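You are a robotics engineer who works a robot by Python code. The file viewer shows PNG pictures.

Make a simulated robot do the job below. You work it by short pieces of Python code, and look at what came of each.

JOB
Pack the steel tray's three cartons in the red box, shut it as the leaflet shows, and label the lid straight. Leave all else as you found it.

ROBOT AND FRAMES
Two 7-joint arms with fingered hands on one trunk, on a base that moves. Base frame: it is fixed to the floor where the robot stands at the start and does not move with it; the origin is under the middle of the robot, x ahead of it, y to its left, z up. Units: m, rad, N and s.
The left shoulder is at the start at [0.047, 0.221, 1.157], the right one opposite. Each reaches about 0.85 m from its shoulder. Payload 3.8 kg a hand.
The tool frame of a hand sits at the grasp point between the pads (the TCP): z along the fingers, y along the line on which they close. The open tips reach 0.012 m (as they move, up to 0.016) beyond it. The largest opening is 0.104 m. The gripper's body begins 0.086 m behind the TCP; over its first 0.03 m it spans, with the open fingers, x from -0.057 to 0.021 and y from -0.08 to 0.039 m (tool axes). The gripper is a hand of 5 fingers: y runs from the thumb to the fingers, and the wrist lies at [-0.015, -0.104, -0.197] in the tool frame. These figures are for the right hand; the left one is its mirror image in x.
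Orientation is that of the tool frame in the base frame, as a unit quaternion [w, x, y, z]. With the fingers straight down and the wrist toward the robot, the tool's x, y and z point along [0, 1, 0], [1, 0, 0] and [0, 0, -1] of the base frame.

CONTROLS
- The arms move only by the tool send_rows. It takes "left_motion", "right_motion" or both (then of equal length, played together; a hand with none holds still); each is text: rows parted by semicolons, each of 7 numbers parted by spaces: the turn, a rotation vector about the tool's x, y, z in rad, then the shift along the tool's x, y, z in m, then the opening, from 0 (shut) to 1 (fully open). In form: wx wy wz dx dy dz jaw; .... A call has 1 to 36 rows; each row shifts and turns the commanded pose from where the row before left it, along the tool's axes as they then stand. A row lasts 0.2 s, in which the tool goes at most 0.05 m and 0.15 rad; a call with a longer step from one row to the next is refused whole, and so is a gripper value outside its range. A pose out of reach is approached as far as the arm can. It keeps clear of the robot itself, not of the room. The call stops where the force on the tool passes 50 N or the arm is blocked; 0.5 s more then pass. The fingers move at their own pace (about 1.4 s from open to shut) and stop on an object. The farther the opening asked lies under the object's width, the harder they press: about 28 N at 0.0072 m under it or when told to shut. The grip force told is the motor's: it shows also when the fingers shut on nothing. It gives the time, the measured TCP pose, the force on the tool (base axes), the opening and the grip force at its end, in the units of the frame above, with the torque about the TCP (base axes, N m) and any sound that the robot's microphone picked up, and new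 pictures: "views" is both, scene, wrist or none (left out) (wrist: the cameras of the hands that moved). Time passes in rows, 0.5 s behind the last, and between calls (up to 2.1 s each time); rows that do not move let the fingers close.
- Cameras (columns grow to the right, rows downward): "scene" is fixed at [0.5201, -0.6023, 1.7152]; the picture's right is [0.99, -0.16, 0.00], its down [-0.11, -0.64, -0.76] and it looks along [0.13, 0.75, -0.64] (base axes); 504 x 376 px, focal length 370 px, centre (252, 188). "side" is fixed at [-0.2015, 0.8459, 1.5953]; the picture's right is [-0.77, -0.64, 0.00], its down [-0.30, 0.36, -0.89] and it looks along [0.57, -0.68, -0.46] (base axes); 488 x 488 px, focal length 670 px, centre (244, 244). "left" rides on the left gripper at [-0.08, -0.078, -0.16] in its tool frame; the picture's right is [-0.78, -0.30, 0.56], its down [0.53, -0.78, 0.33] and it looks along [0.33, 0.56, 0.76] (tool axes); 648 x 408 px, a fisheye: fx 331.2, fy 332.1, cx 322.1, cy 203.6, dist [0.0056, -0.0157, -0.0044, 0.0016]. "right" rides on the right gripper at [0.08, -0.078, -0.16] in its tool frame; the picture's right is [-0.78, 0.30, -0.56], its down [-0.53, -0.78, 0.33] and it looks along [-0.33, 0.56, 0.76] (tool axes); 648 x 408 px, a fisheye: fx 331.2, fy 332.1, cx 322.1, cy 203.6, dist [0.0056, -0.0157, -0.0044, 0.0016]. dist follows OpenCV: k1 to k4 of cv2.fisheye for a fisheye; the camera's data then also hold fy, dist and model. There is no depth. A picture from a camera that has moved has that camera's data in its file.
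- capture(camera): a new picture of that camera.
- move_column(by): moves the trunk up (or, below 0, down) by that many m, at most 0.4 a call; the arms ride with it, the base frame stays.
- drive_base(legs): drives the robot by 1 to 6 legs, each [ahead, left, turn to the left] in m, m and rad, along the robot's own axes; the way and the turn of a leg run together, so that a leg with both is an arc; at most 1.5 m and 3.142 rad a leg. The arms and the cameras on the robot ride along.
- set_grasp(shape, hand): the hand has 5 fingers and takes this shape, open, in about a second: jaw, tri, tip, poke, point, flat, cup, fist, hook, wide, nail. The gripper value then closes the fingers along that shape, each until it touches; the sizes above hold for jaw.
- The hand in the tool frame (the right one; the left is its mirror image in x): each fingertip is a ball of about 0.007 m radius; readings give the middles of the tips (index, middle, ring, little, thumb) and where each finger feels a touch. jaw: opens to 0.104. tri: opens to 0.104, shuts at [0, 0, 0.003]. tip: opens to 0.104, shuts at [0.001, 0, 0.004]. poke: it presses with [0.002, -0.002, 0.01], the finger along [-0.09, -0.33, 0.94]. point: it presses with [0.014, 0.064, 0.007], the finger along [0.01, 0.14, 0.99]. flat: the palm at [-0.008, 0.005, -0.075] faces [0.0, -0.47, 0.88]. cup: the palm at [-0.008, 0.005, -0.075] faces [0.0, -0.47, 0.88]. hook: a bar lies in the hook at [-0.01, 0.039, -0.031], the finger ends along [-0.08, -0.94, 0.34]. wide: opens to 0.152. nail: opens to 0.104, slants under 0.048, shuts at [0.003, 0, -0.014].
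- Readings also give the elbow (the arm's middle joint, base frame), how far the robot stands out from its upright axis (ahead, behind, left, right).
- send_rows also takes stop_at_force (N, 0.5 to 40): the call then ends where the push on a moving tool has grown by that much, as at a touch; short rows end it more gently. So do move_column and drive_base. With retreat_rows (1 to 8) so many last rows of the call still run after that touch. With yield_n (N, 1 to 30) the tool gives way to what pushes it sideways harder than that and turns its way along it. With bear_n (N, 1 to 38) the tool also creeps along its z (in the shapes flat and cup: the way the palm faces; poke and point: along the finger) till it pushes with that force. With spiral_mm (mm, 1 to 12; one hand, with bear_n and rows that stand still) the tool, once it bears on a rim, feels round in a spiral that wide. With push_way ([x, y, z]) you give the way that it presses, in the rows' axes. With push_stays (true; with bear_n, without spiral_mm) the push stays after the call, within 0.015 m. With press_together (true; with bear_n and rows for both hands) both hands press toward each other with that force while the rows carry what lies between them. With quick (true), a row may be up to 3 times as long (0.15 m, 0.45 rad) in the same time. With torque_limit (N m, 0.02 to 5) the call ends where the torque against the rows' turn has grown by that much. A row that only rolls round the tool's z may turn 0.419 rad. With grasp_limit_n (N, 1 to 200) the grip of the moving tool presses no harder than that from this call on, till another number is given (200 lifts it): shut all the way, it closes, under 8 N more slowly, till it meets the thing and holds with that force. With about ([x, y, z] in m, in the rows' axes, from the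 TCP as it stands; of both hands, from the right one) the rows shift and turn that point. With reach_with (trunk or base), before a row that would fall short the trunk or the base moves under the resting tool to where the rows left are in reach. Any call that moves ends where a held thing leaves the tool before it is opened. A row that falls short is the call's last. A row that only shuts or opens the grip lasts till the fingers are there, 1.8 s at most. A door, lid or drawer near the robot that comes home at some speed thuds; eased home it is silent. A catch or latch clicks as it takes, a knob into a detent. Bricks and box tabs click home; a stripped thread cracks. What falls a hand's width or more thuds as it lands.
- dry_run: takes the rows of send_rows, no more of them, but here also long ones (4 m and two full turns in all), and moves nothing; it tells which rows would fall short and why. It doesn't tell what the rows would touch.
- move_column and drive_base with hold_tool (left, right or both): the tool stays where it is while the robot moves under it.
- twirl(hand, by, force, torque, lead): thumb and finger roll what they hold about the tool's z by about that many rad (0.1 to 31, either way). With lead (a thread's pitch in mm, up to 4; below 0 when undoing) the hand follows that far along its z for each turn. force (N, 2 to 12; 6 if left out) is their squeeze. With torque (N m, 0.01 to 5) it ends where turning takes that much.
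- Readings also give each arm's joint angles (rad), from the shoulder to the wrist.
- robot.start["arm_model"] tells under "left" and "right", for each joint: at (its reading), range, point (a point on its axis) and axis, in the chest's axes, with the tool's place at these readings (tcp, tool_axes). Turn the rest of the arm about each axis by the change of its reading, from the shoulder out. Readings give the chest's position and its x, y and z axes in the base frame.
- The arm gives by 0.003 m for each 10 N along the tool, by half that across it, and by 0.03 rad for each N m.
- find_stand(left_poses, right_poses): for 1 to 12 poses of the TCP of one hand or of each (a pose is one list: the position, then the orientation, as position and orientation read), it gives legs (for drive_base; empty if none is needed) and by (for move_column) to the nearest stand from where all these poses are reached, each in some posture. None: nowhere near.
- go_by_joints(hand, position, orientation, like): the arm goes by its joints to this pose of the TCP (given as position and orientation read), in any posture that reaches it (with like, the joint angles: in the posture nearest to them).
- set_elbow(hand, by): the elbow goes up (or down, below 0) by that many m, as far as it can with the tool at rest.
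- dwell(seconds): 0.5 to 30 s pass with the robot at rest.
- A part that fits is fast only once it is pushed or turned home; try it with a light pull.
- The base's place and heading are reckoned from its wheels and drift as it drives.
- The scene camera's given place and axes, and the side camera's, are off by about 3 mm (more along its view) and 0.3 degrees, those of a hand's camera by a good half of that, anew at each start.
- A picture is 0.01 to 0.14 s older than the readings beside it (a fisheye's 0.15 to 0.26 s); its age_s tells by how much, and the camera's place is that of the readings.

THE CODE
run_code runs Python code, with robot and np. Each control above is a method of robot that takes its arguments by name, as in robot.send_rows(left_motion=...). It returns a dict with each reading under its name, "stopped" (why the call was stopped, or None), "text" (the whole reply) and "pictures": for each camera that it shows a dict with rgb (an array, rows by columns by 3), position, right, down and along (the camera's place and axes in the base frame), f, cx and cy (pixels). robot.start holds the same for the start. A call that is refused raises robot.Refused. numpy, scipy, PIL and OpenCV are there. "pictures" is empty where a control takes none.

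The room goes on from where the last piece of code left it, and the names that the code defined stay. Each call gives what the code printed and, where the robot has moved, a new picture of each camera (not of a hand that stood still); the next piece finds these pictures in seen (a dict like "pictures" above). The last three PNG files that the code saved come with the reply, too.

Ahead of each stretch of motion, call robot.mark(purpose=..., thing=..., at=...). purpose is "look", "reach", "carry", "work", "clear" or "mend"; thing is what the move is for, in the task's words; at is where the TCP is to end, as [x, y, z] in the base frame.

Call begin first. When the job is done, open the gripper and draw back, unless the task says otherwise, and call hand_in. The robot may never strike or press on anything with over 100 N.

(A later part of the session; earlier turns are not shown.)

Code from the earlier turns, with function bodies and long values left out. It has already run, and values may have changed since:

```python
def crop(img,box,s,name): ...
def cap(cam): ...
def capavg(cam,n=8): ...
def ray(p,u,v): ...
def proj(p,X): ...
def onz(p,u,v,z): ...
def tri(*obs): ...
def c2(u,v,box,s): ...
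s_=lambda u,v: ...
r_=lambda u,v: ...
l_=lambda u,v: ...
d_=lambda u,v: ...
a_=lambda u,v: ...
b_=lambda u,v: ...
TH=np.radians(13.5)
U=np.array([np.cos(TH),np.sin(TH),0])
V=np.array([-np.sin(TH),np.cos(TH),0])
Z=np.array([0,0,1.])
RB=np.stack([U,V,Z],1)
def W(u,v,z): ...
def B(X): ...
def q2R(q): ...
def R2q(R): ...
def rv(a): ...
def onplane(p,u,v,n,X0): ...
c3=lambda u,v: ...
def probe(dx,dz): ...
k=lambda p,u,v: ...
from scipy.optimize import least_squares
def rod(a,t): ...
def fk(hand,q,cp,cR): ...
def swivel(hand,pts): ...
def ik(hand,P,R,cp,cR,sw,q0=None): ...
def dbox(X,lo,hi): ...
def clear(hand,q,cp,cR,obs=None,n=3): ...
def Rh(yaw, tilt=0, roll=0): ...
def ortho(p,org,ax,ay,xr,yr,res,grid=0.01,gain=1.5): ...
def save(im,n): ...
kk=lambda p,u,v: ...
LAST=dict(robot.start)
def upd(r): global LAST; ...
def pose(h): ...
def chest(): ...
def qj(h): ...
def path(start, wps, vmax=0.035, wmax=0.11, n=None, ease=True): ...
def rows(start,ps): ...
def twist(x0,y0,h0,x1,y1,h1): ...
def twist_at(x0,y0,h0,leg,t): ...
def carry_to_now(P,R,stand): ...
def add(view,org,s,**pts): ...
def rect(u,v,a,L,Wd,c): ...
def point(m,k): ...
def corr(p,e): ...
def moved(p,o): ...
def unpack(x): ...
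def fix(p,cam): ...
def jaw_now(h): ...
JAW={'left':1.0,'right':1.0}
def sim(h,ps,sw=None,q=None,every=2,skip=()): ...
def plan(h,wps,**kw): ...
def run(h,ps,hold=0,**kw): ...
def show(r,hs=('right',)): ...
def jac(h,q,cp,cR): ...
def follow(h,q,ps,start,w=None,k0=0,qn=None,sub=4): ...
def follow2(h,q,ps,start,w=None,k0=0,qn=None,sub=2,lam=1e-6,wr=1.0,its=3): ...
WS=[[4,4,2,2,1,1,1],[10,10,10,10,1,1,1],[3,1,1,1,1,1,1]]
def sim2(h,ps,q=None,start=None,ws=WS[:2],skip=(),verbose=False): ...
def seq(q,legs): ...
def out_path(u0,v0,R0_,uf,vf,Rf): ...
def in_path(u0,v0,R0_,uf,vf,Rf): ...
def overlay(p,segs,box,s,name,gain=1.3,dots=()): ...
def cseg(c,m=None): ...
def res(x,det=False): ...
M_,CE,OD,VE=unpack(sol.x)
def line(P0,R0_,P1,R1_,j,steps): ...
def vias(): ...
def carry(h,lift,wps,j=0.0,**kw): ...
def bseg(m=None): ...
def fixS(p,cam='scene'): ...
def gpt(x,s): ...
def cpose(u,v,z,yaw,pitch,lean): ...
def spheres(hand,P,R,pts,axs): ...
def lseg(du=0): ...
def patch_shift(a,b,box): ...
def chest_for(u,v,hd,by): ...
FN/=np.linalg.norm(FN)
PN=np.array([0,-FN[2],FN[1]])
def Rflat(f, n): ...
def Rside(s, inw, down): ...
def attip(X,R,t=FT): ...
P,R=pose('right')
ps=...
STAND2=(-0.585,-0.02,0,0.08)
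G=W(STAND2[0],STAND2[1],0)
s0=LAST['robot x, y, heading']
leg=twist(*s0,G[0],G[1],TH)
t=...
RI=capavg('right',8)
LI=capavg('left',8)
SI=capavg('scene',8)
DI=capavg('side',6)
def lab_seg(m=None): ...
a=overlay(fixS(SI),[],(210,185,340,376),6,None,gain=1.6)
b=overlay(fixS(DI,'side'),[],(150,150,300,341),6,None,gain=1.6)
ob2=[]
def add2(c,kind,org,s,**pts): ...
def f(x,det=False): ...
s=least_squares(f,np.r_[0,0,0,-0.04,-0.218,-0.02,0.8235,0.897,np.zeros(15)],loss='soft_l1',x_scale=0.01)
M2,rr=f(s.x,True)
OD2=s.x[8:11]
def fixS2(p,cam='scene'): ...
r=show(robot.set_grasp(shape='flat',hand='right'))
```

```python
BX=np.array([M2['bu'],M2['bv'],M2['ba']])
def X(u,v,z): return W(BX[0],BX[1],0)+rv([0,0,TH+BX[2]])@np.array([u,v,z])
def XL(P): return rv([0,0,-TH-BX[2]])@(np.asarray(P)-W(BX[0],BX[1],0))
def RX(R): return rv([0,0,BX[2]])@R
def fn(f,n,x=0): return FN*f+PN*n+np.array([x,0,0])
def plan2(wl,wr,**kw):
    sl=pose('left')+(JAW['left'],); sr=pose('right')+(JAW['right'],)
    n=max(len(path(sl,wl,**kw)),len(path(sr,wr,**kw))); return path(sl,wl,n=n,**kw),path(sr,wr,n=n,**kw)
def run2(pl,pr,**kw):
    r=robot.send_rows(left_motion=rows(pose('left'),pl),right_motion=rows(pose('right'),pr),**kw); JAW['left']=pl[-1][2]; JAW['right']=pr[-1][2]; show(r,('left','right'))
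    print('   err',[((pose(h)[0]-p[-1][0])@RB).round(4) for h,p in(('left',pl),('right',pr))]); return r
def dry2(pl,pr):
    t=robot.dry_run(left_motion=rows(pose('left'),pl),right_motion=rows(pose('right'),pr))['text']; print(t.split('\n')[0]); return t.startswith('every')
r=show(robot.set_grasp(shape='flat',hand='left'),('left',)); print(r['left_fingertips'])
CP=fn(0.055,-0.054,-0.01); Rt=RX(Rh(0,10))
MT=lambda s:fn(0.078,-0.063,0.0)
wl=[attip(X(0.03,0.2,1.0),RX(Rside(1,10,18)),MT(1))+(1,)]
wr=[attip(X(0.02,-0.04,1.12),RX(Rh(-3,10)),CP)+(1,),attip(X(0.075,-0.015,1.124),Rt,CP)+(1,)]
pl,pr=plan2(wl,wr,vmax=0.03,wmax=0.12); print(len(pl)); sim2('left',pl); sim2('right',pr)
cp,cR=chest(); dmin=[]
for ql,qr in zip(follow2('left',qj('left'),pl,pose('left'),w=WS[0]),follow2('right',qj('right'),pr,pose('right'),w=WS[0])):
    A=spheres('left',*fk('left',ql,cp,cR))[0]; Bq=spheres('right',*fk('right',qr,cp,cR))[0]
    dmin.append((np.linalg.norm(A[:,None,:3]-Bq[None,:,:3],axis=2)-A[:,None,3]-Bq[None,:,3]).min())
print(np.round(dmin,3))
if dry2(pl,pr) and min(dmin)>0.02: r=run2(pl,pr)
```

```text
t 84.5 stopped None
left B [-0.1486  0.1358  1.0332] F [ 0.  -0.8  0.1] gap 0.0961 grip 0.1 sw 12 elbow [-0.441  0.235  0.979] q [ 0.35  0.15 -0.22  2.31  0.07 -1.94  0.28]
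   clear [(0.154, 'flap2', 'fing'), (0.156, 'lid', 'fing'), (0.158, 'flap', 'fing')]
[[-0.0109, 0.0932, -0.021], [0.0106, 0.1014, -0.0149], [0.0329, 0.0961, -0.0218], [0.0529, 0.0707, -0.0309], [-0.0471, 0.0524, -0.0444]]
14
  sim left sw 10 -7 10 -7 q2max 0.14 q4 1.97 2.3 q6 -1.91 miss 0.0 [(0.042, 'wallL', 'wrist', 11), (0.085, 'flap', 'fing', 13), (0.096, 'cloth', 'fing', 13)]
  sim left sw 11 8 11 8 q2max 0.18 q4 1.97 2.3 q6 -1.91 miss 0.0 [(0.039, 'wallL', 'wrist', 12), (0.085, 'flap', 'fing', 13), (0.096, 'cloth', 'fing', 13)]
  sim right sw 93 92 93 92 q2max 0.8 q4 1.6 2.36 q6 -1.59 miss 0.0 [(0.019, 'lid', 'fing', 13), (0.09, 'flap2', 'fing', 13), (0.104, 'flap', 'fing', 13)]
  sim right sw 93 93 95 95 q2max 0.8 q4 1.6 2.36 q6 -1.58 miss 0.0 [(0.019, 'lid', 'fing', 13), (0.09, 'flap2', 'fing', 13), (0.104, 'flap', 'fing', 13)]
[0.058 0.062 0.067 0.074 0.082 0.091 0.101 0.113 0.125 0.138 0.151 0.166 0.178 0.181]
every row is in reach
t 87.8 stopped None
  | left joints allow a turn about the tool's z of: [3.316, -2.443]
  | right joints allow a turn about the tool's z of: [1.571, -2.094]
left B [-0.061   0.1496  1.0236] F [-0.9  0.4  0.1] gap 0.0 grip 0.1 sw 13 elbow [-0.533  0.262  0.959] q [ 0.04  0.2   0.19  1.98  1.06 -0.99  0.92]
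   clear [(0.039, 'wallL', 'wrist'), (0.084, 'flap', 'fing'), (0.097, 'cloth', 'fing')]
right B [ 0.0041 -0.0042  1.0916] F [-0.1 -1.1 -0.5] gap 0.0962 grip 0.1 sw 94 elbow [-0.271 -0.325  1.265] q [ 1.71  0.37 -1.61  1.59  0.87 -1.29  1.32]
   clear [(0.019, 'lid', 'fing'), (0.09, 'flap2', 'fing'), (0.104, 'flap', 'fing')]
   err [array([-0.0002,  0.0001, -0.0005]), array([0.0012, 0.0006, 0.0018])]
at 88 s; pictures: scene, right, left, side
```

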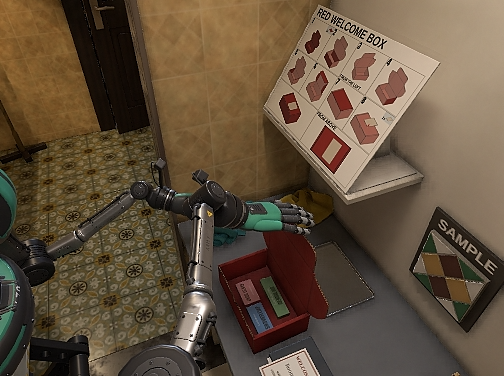

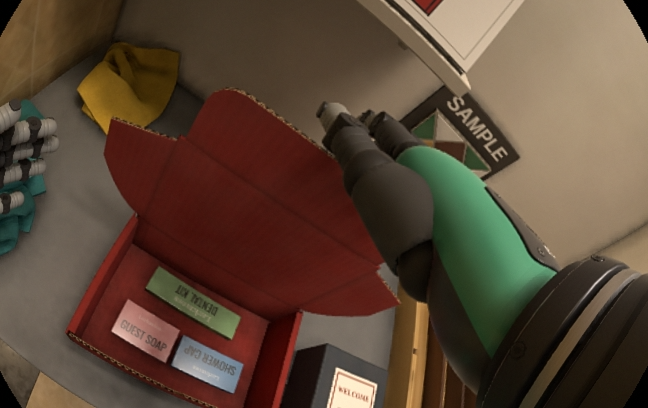

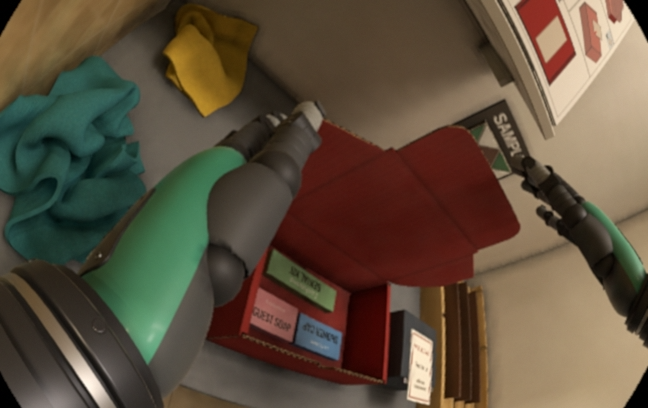

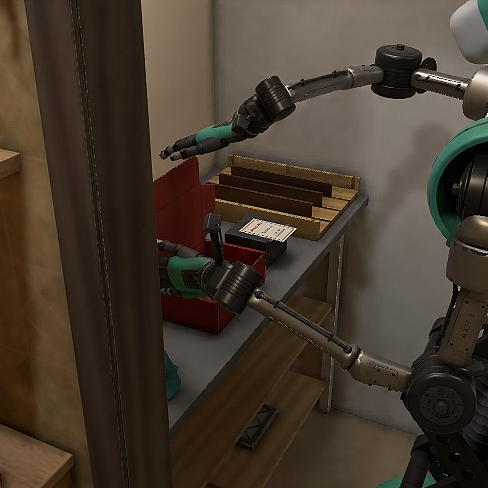

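```python
HU,HZ,LL,LT,FV=0.0725,0.8965,0.1445,0.066,0.1045
FO=np.array([(0,0.0005),(0.012,0.0055),(0.03,0.0185),(0.046,0.0365),(0.064,0.0615),(0.064,0.1155),(0,0.138)])
def lidpt(phi,s,v,d=0):
    a=np.radians(phi); return X(HU-s*np.sin(a)-d*np.cos(a),v,HZ+s*np.cos(a)-d*np.sin(a))
def tuckpt(phi,tt,l,v): return lidpt(phi,LL+l*np.cos(np.radians(tt)),v,l*np.sin(np.radians(tt)))
def flappt(phi,th,sg,d,s): return lidpt(phi,s,sg*(FV+d*np.cos(np.radians(th))),d*np.sin(np.radians(th)))
def lid_segs(phi,tt,tl,tr,box=True):
    S=[]; poly=lambda p:[S.append((p[i],p[i+1])) for i in range(len(p)-1)]
    poly([lidpt(phi,0,FV),lidpt(phi,LL,FV),lidpt(phi,LL,-FV),lidpt(phi,0,-FV),lidpt(phi,0,FV)])
    poly([tuckpt(phi,tt,l,v) for l,v in [(0,0.1),(0.05,0.1),(0.061,0.095),(LT,0.084),(LT,-0.084),(0.061,-0.095),(0.05,-0.1),(0,-0.1)]])
    for sg,th in((1,tl),(-1,tr)): poly([flappt(phi,th,sg,d,s) for d,s in FO])
    if box:
        c=[(-0.074,0.116),(0.074,0.116),(0.074,-0.116),(-0.074,-0.116),(-0.074,0.116)]
        poly([X(u,v,0.8962) for u,v in c]); poly([X(u,v,0.8235) for u,v in c[2:]+c[1:2]])
    return S
def look(ang,rb=(40,40,460,408),lb=(180,60,600,408),g=1.5):
    global RV,LV,SV,DV
    RV=fix(capavg('right',3),'right'); LV=fix(capavg('left',3),'left'); SV=fixS2(capavg('scene',4)); DV=fixS2(capavg('side',3),'side'); draw(ang,rb,lb,g)
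def draw(ang,rb=(40,40,460,408),lb=(180,60,600,408),g=1.5):
    sg=lid_segs(*ang) if ang else []
    overlay(RV,sg,rb,3,'a.png',gain=g); overlay(LV,sg,lb,3,'b.png',gain=g)
    save(np.hstack([overlay(SV,sg,(210,185,340,360),6,None,gain=1.6),overlay(DV,sg,(150,150,290,350),5.25,None,gain=1.6)]),'c.png')
robot.mark(purpose='work',thing='front flap of the lid',at=attip(X(0.03,-0.015,0.99),Rt,CP)[0].tolist())
ps=plan('right',[attip(X(u,-0.015,z),Rt,CP)+(1,) for u,z in [(0.072,1.111),(0.052,1.104),(0.036,1.096),(0.025,1.084)]],vmax=0.008)
r=run('right',ps,stop_at_force=8); print(r.get('right_touch'))
look((0,45,0,0))
```

```text
t 91.2 stopped None
  | right joints allow a turn about the tool's z of: [2.269, -2.967]
right B [-0.048  -0.0063  1.0526] F [-0.6  0.6  7.1] gap 0.0002 grip 0.1 sw 94 elbow [-0.276 -0.341  1.255] q [ 1.66  0.44 -1.67  1.82  0.74 -1.36  1.49]
   clear [(0.058, 'lid', 'fing'), (0.083, 'flap2', 'fing'), (0.094, 'flap', 'fing')]
    {'right_touch': [[0.0118, 0.0853, -0.0327], [-0.0094, 0.0843, -0.0336], [-0.0328, 0.0853, -0.0323], None, None]}
   err [-0.0009 -0.0002  0.0028] [ 0.006 -0.022  0.002]
[[0.0118, 0.0853, -0.0327], [-0.0094, 0.0843, -0.0336], [-0.0328, 0.0853, -0.0323], None, None]
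at 91 s; pictures: scene, right, side, a.png, b.png, c.png
```

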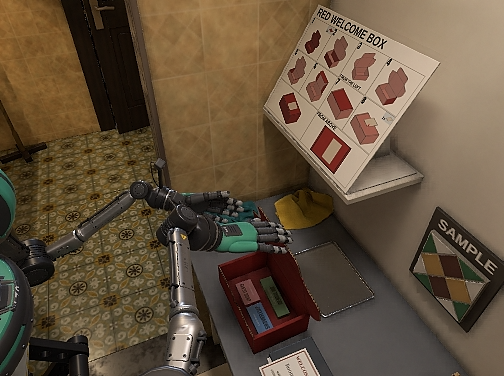

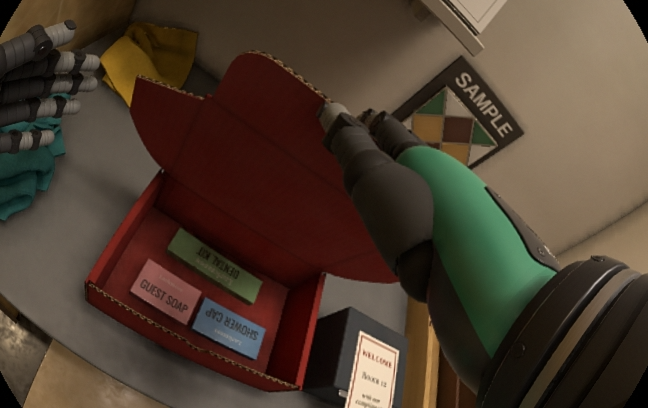

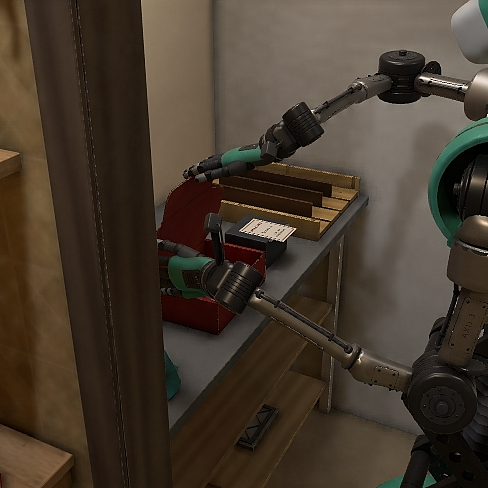

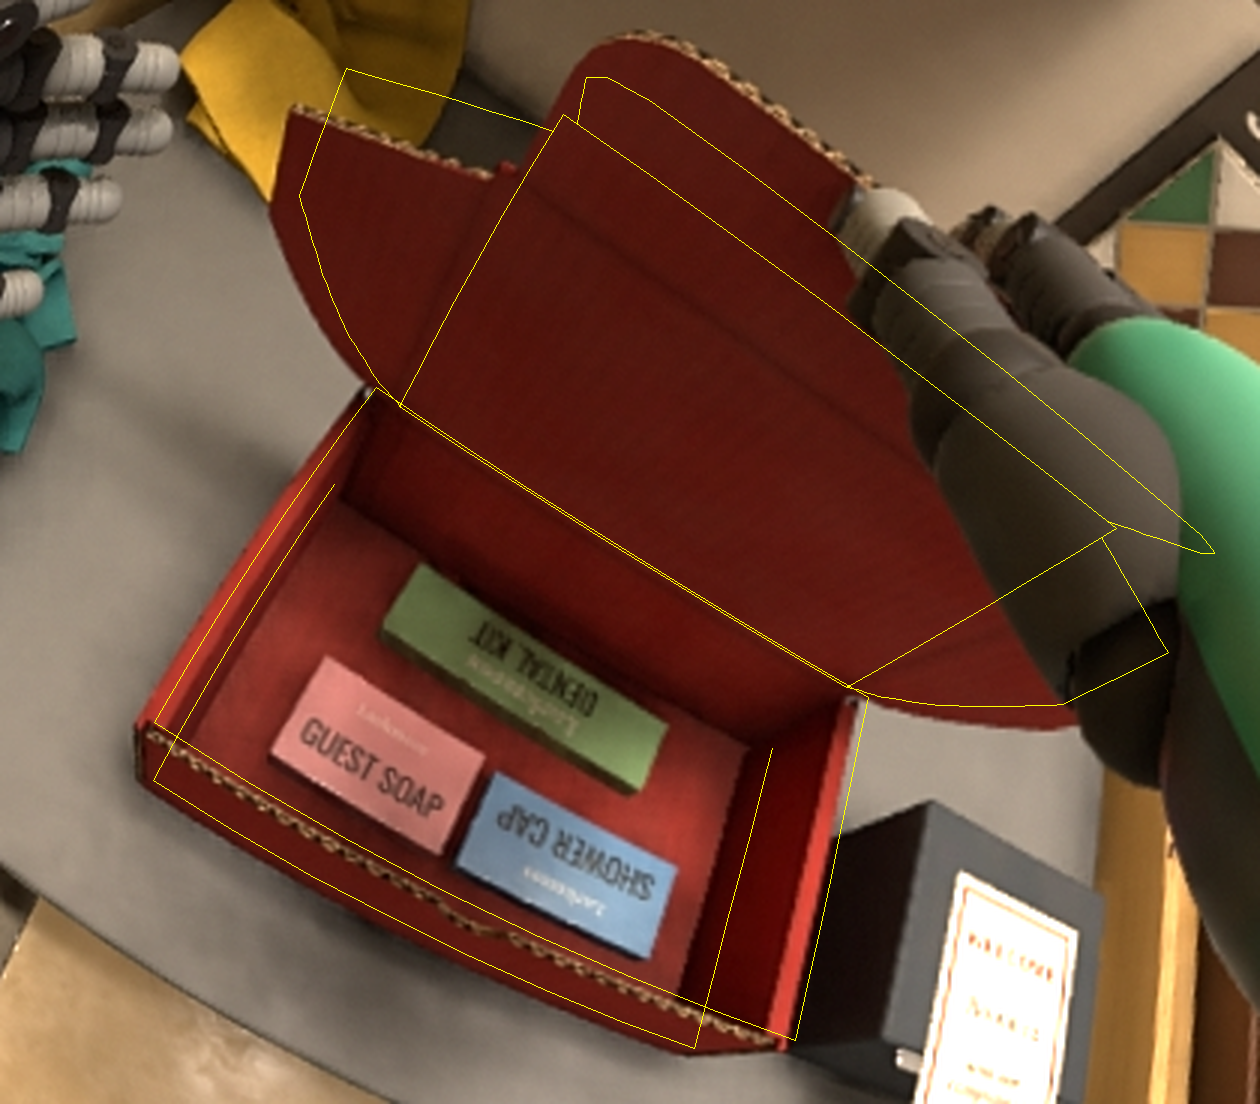

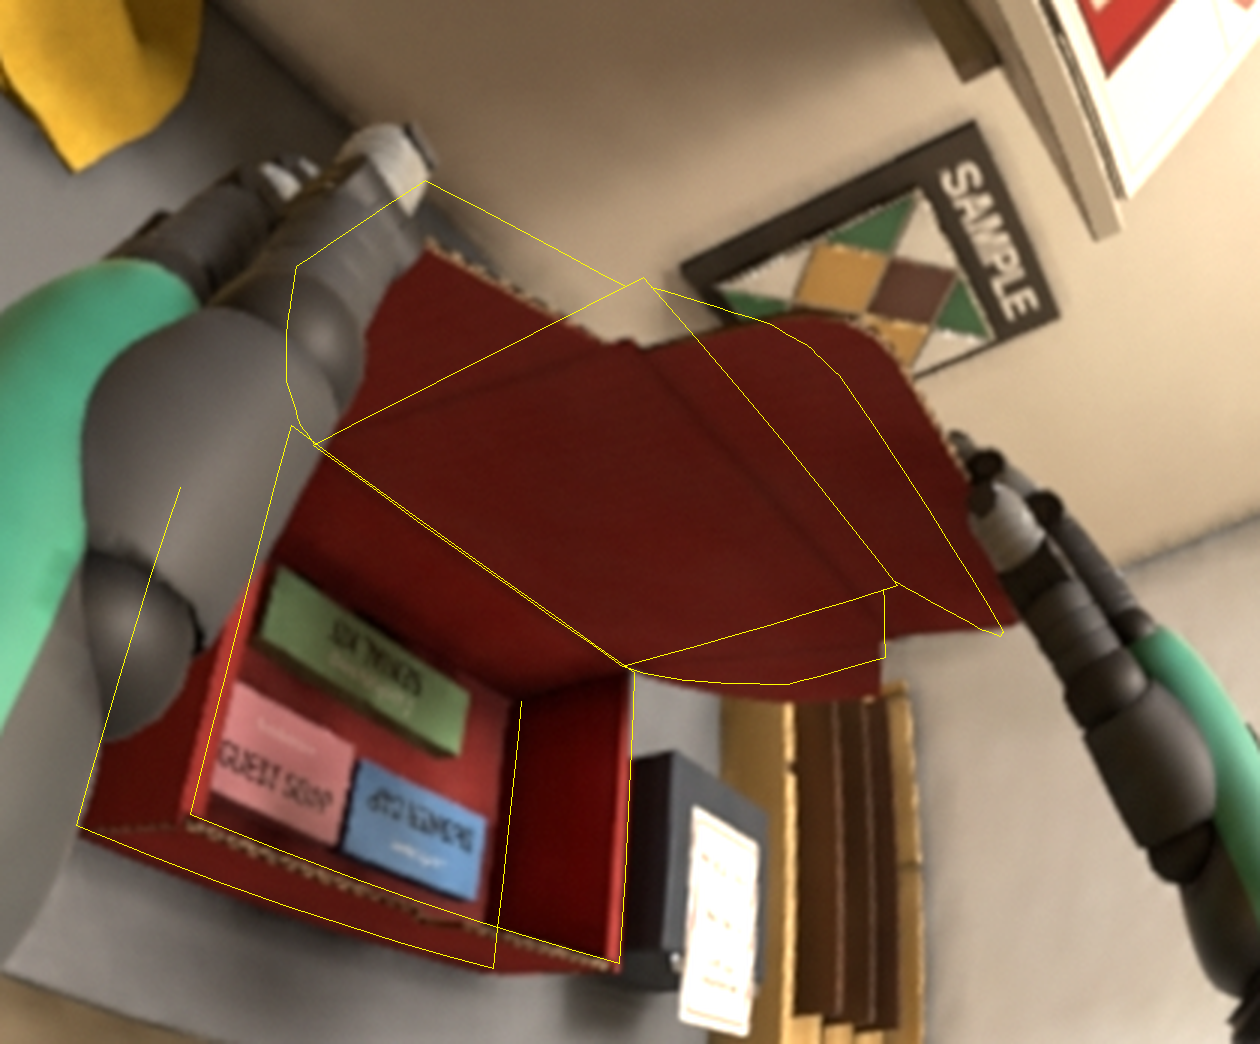

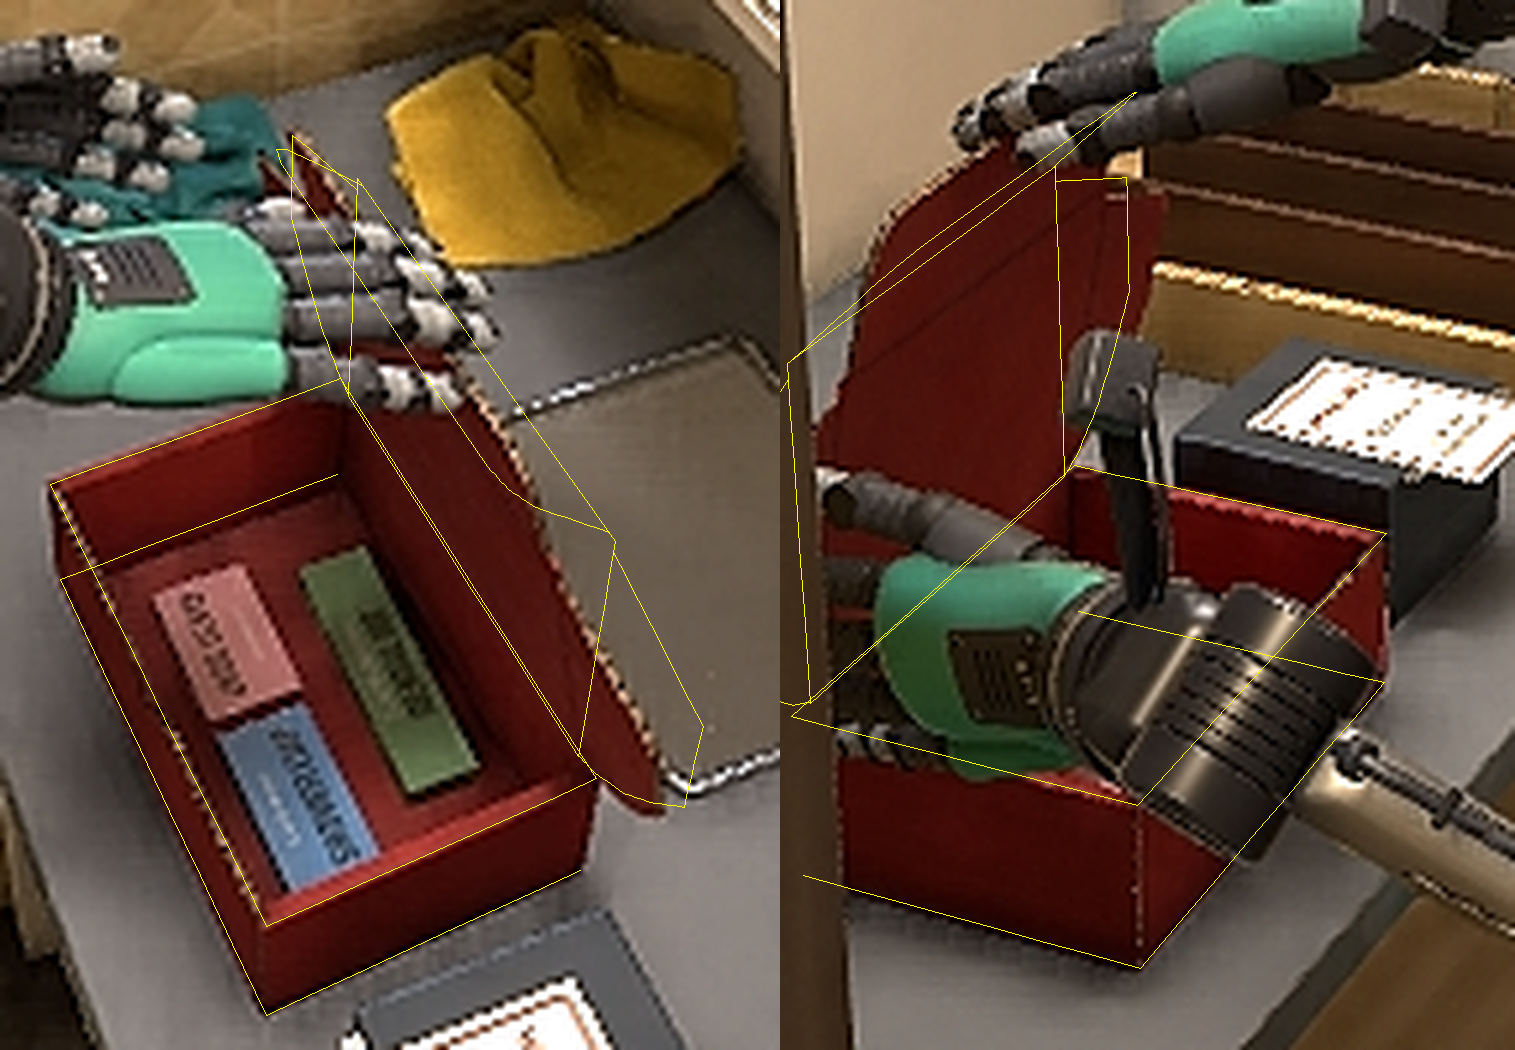

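```python
r=show(robot.dwell(seconds=0.8)); print(r['text'].split('\n')[-3:], r.get('right_mean force'), r['right_moment'], r['right_fingertips'])
def dist_to_segs(c,uv,segs):
    best=1e9
    for a,b in segs:
        p=proj(c,a+np.linspace(0,1,12)[:,None]*(b-a))
        for i in range(11):
            d=p[i+1]-p[i]; t=np.clip((uv-p[i])@d/(d@d),0,1); best=min(best,np.linalg.norm(uv-p[i]-t*d))
    return best
def cR_(u,v,rb=(40,40)): return np.array(c2(u,v,rb,3))
def cL_(u,v,lb=(180,60)): return np.array(c2(u,v,lb,3))
def f(x):
    phi,tt,tl=x[:3]; Rr,Ll=corr(RV,np.r_[0,0,0,x[3:6]]),corr(LV,np.r_[0,0,0,x[6:9]])
    e=[(tuckpt(phi,tt,LT,0.085),tuckpt(phi,tt,LT,-0.085))]
    return np.r_[proj(Rr,lidpt(phi,LL,FV))-cR_(503,165),proj(Ll,lidpt(phi,LL,FV))-cL_(622,342),proj(Rr,flappt(phi,tl,1,*FO[5]))-cR_(292,108),proj(Ll,flappt(phi,tl,1,*FO[5]))-cL_(428,245),
      dist_to_segs(Rr,cR_(750,85),e),dist_to_segs(Ll,cL_(930,425),e),proj(Rr,X(-0.074,0.116,0.8962))-cR_(135,727),proj(Rr,X(-0.074,-0.116,0.8962))-cR_(785,1050),proj(Ll,X(-0.074,-0.116,0.8962))-cL_(620,968),proj(Ll,X(0.074,-0.116,0.8962))-cL_(633,672),x[3:9]/0.01]
s=least_squares(f,np.r_[12,3,0,np.zeros(6)],x_scale=np.r_[1,1,1,[0.01]*6]); print(s.x,f(s.x).round(1))
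```

```text
t 92.0 stopped None
right B [-0.0477 -0.0064  1.0531] F [-1.6 -1.1  8.8] gap 0.096 grip 0.0 sw 94 elbow [-0.276 -0.341  1.255] q [ 1.66  0.44 -1.67  1.82  0.74 -1.36  1.49]
   clear [(0.058, 'lid', 'fing'), (0.083, 'flap2', 'fing'), (0.094, 'flap', 'fing')]
    {'right_mean force': [-0.71, 0.14, 7.68], 'right_touch': [[0.0121, 0.0827, -0.0322], None, [-0.0318, 0.0835, -0.0318], None, None]}
['stands out: [0.643, 0.364, 0.384, 0.376]', 'chest position: [0.0645, -0.2122, 1.247]', 'chest axes: [[0.9703, 0.2366, -0.0511], [-0.2369, 0.9715, 0.0], [0.0497, 0.0121, 0.9987]]'] [-0.71, 0.14, 7.68] [0.16, -0.67, 0.0] [[0.0119, 0.0959, -0.0254], [-0.0108, 0.1055, -0.0185], [-0.0323, 0.0957, -0.0228], [-0.0549, 0.0741, -0.0342], [0.041, 0.056, -0.0469]]
[ 9.809   3.9332  1.0622  0.0066  0.0146 -0.001   0.0059  0.0007 -0.0016] [ 1.1  0.3  5.3  1.2 -0.7  0.  -6.4 -2.8  1.   2.   1.5  0.  -1.1 -1.2 -0.8  0.4  0.   2.1  0.7  1.5 -0.1  0.6  0.1 -0.2]
at 92 s; pictures: scene, right, side
```

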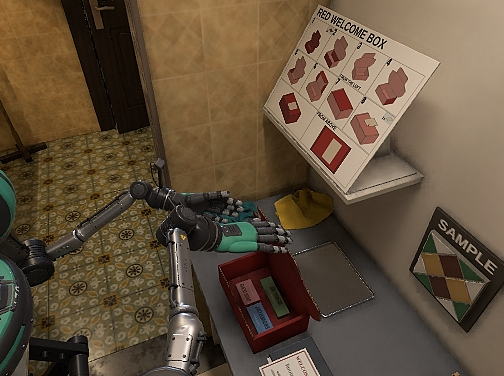

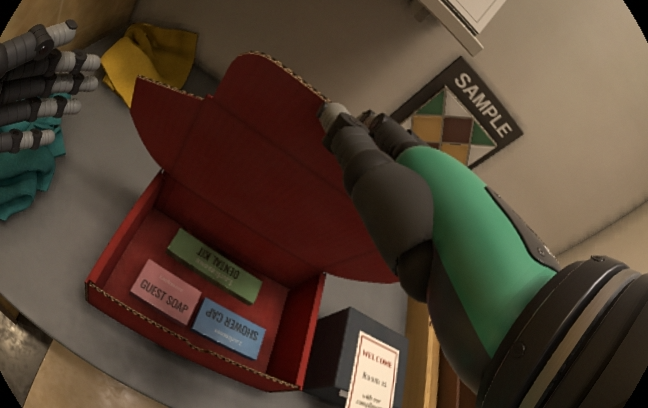

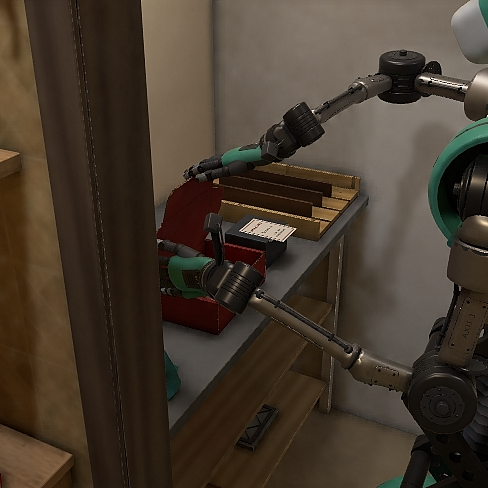

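```python
Rt2=RX(Rh(0,16))
ps=plan('right',[attip(X(0.013,-0.015,1.074),RX(Rh(0,12)),CP)+(1,),attip(X(0.003,-0.015,1.06),RX(Rh(0,14)),CP)+(1,),attip(X(-0.003,-0.015,1.046),Rt2,CP)+(1,)],vmax=0.006)
r=run('right',ps,hold=2,stop_at_force=12); print(r.get('right_mean force'),r['right_fingertips'])
look((8,55,0,0))
```

```text
t 95.3 stopped None
  | right joints allow a turn about the tool's z of: [1.745, -1.047]
right B [-0.0714 -0.0061  1.0037] F [-1.3 -1.1  5.9] gap 0.096 grip 0.0 sw 95 elbow [-0.28  -0.343  1.229] q [ 1.59  0.44 -1.77  1.92  0.54 -1.38  1.65]
   clear [(0.086, 'flap2', 'fing'), (0.086, 'lid', 'fing'), (0.09, 'flap', 'fing')]
    {'right_mean force': [-0.96, -1.11, 5.83], 'right_touch': [[0.0118, 0.0921, -0.0199], None, None, [-0.0552, 0.0742, -0.0345], [0.0415, 0.0612, -0.044]]}
   err [-0.0003  0.0005 -0.001 ] [-0.012  0.009 -0.001]
[-0.96, -1.11, 5.83] [[0.0119, 0.0959, -0.0254], [-0.0103, 0.1053, -0.0197], [-0.0329, 0.0976, -0.0244], [-0.0567, 0.0761, -0.0369], [0.0418, 0.0563, -0.047]]
at 95 s; pictures: scene, right, side, a.png, b.png, c.png
```

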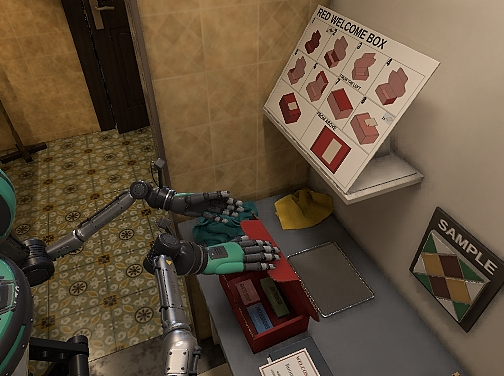

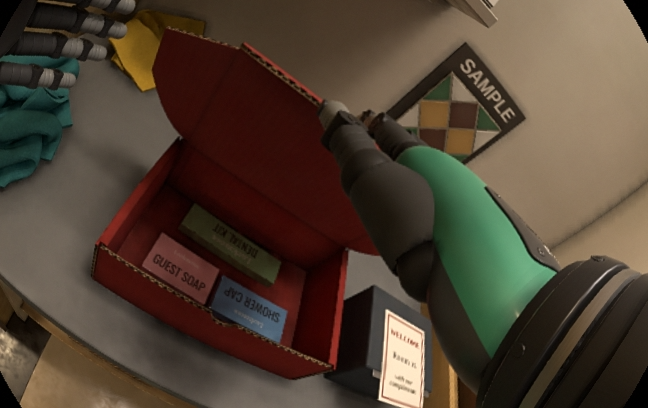

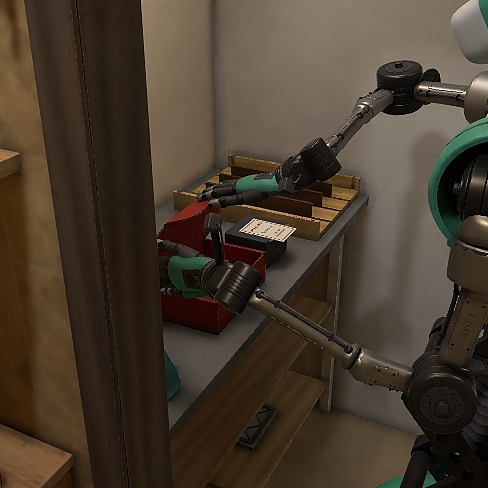

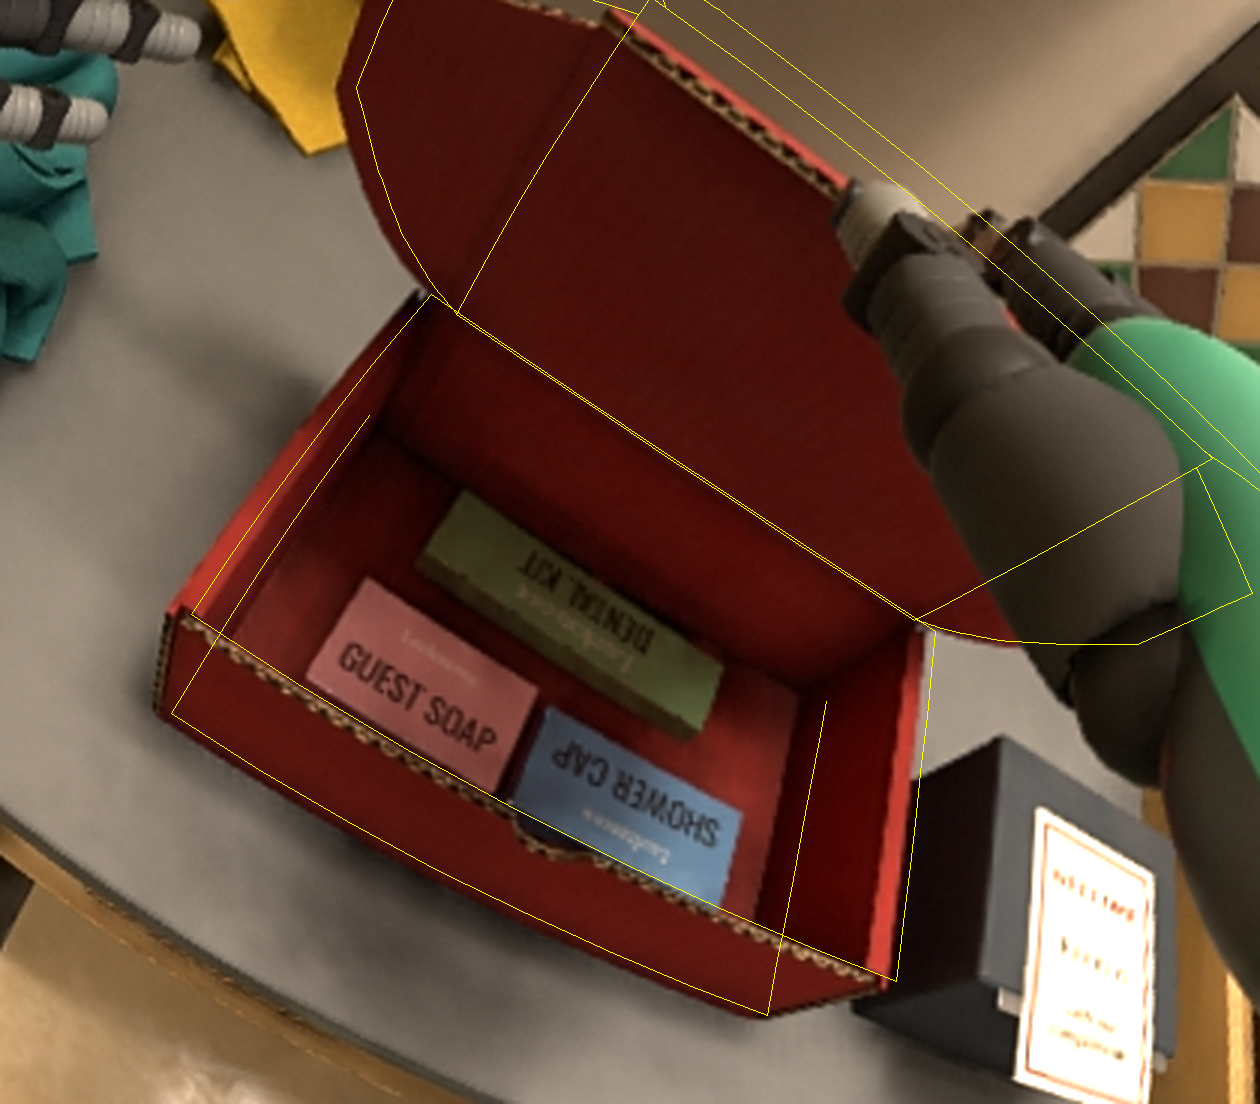

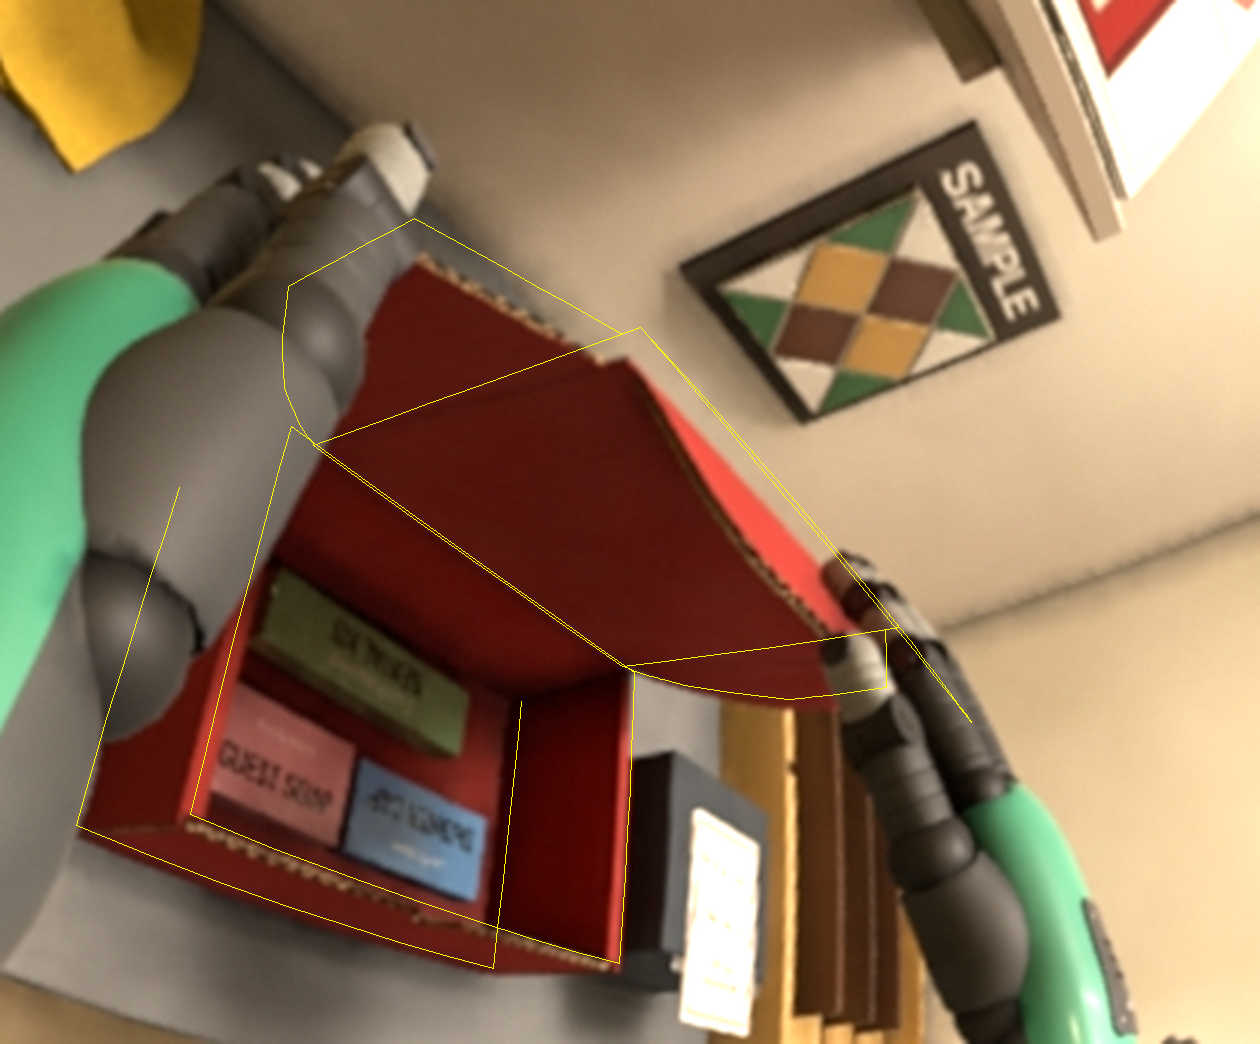

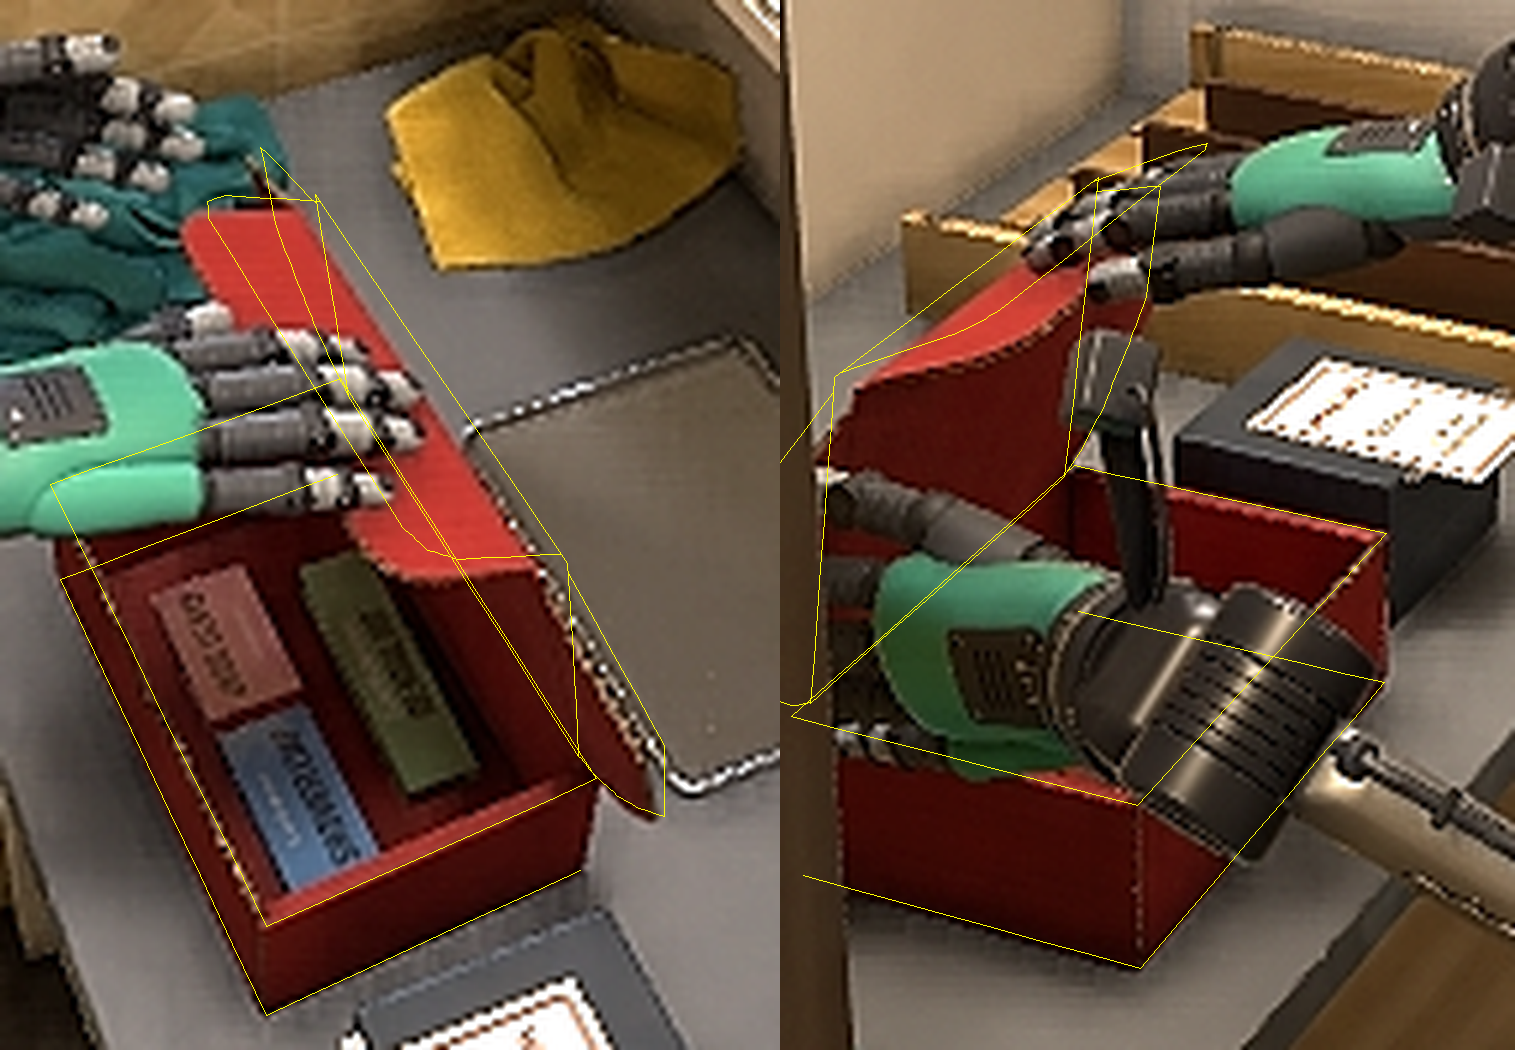

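```python
LL=0.143
IT=np.array([0.012,0.0943,-0.022])
def tuck_hand(phi,tt,tilt,l=0.028,off=0.0045,v=-0.0):
    a=np.radians(phi+tt); nrm=X(np.cos(a),0,np.sin(a))-X(0,0,0)
    return attip(tuckpt(phi,tt,l,v)+nrm*off,RX(Rh(0,tilt)),IT)+(1,)
P,R=pose('right'); print(XL(P+R@IT), XL(tuck_hand(13.3,55,16)[0]),XL(P))
vv=XL(P+R@IT)[1]
ps=plan('right',[tuck_hand(13,70,29,0.029,v=vv),tuck_hand(12.5,85,41,0.03,v=vv),tuck_hand(12,100,52,0.031,v=vv)],vmax=0.012,wmax=0.07); print(len(ps)); sim2('right',ps,skip=('lid',))
if robot.dry_run(right_motion=rows(pose('right'),ps))['text'].startswith('every'):
    r=run('right',ps,hold=2,stop_at_force=12); print(r.get('right_mean force'),r['right_fingertips'])
    look((12,100,0,0),rb=(40,0,460,408))
```

```text
[0.0167 0.0079 1.0497] [-0.0693 -0.012   1.0031] [-0.0684 -0.0045  1.0037]
11
  sim right sw 95 95 102 102 q2max 0.44 q4 1.68 1.94 q6 -1.54 miss 0.0 [(0.031, 'front', 'thumb', 10), (0.078, 'flap', 'fing', 10), (0.078, 'flap2', 'fing', 10)]
  sim right sw 95 95 96 96 q2max 0.44 q4 1.68 1.94 q6 -1.51 miss 0.0 [(0.031, 'front', 'thumb', 10), (0.078, 'flap', 'fing', 10), (0.078, 'flap2', 'fing', 10)]
t 99.3 stopped None
  | right joints allow a turn about the tool's z of: [2.094, -1.92]
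right B [-0.0342 -0.0045  0.9393] F [-1.4  0.6  5.2] gap 0.0002 grip 0.0 sw 100 elbow [-0.279 -0.302  1.158] q [ 1.37  0.28 -2.09  1.68 -0.35 -1.54  2.11]
   clear [(0.031, 'front', 'thumb'), (0.08, 'flap', 'fing'), (0.08, 'flap2', 'fing')]
    {'right_mean force': [-1.08, -0.12, 4.96], 'right_touch': [[0.012, 0.0938, -0.0199], [-0.0103, 0.1027, -0.0141], [-0.0334, 0.0956, -0.019], [-0.0552, 0.0736, -0.0317], None]}
   err [-0.0028  0.0002 -0.0018] [ 0.002  0.01  -0.006]
[-1.08, -0.12, 4.96] [[0.0123, 0.0974, -0.025], [-0.0111, 0.106, -0.0196], [-0.0329, 0.0976, -0.0244], [-0.0547, 0.0756, -0.0358], [0.0406, 0.057, -0.0475]]
at 99 s; pictures: scene, right, side, a.png, b.png, c.png
```

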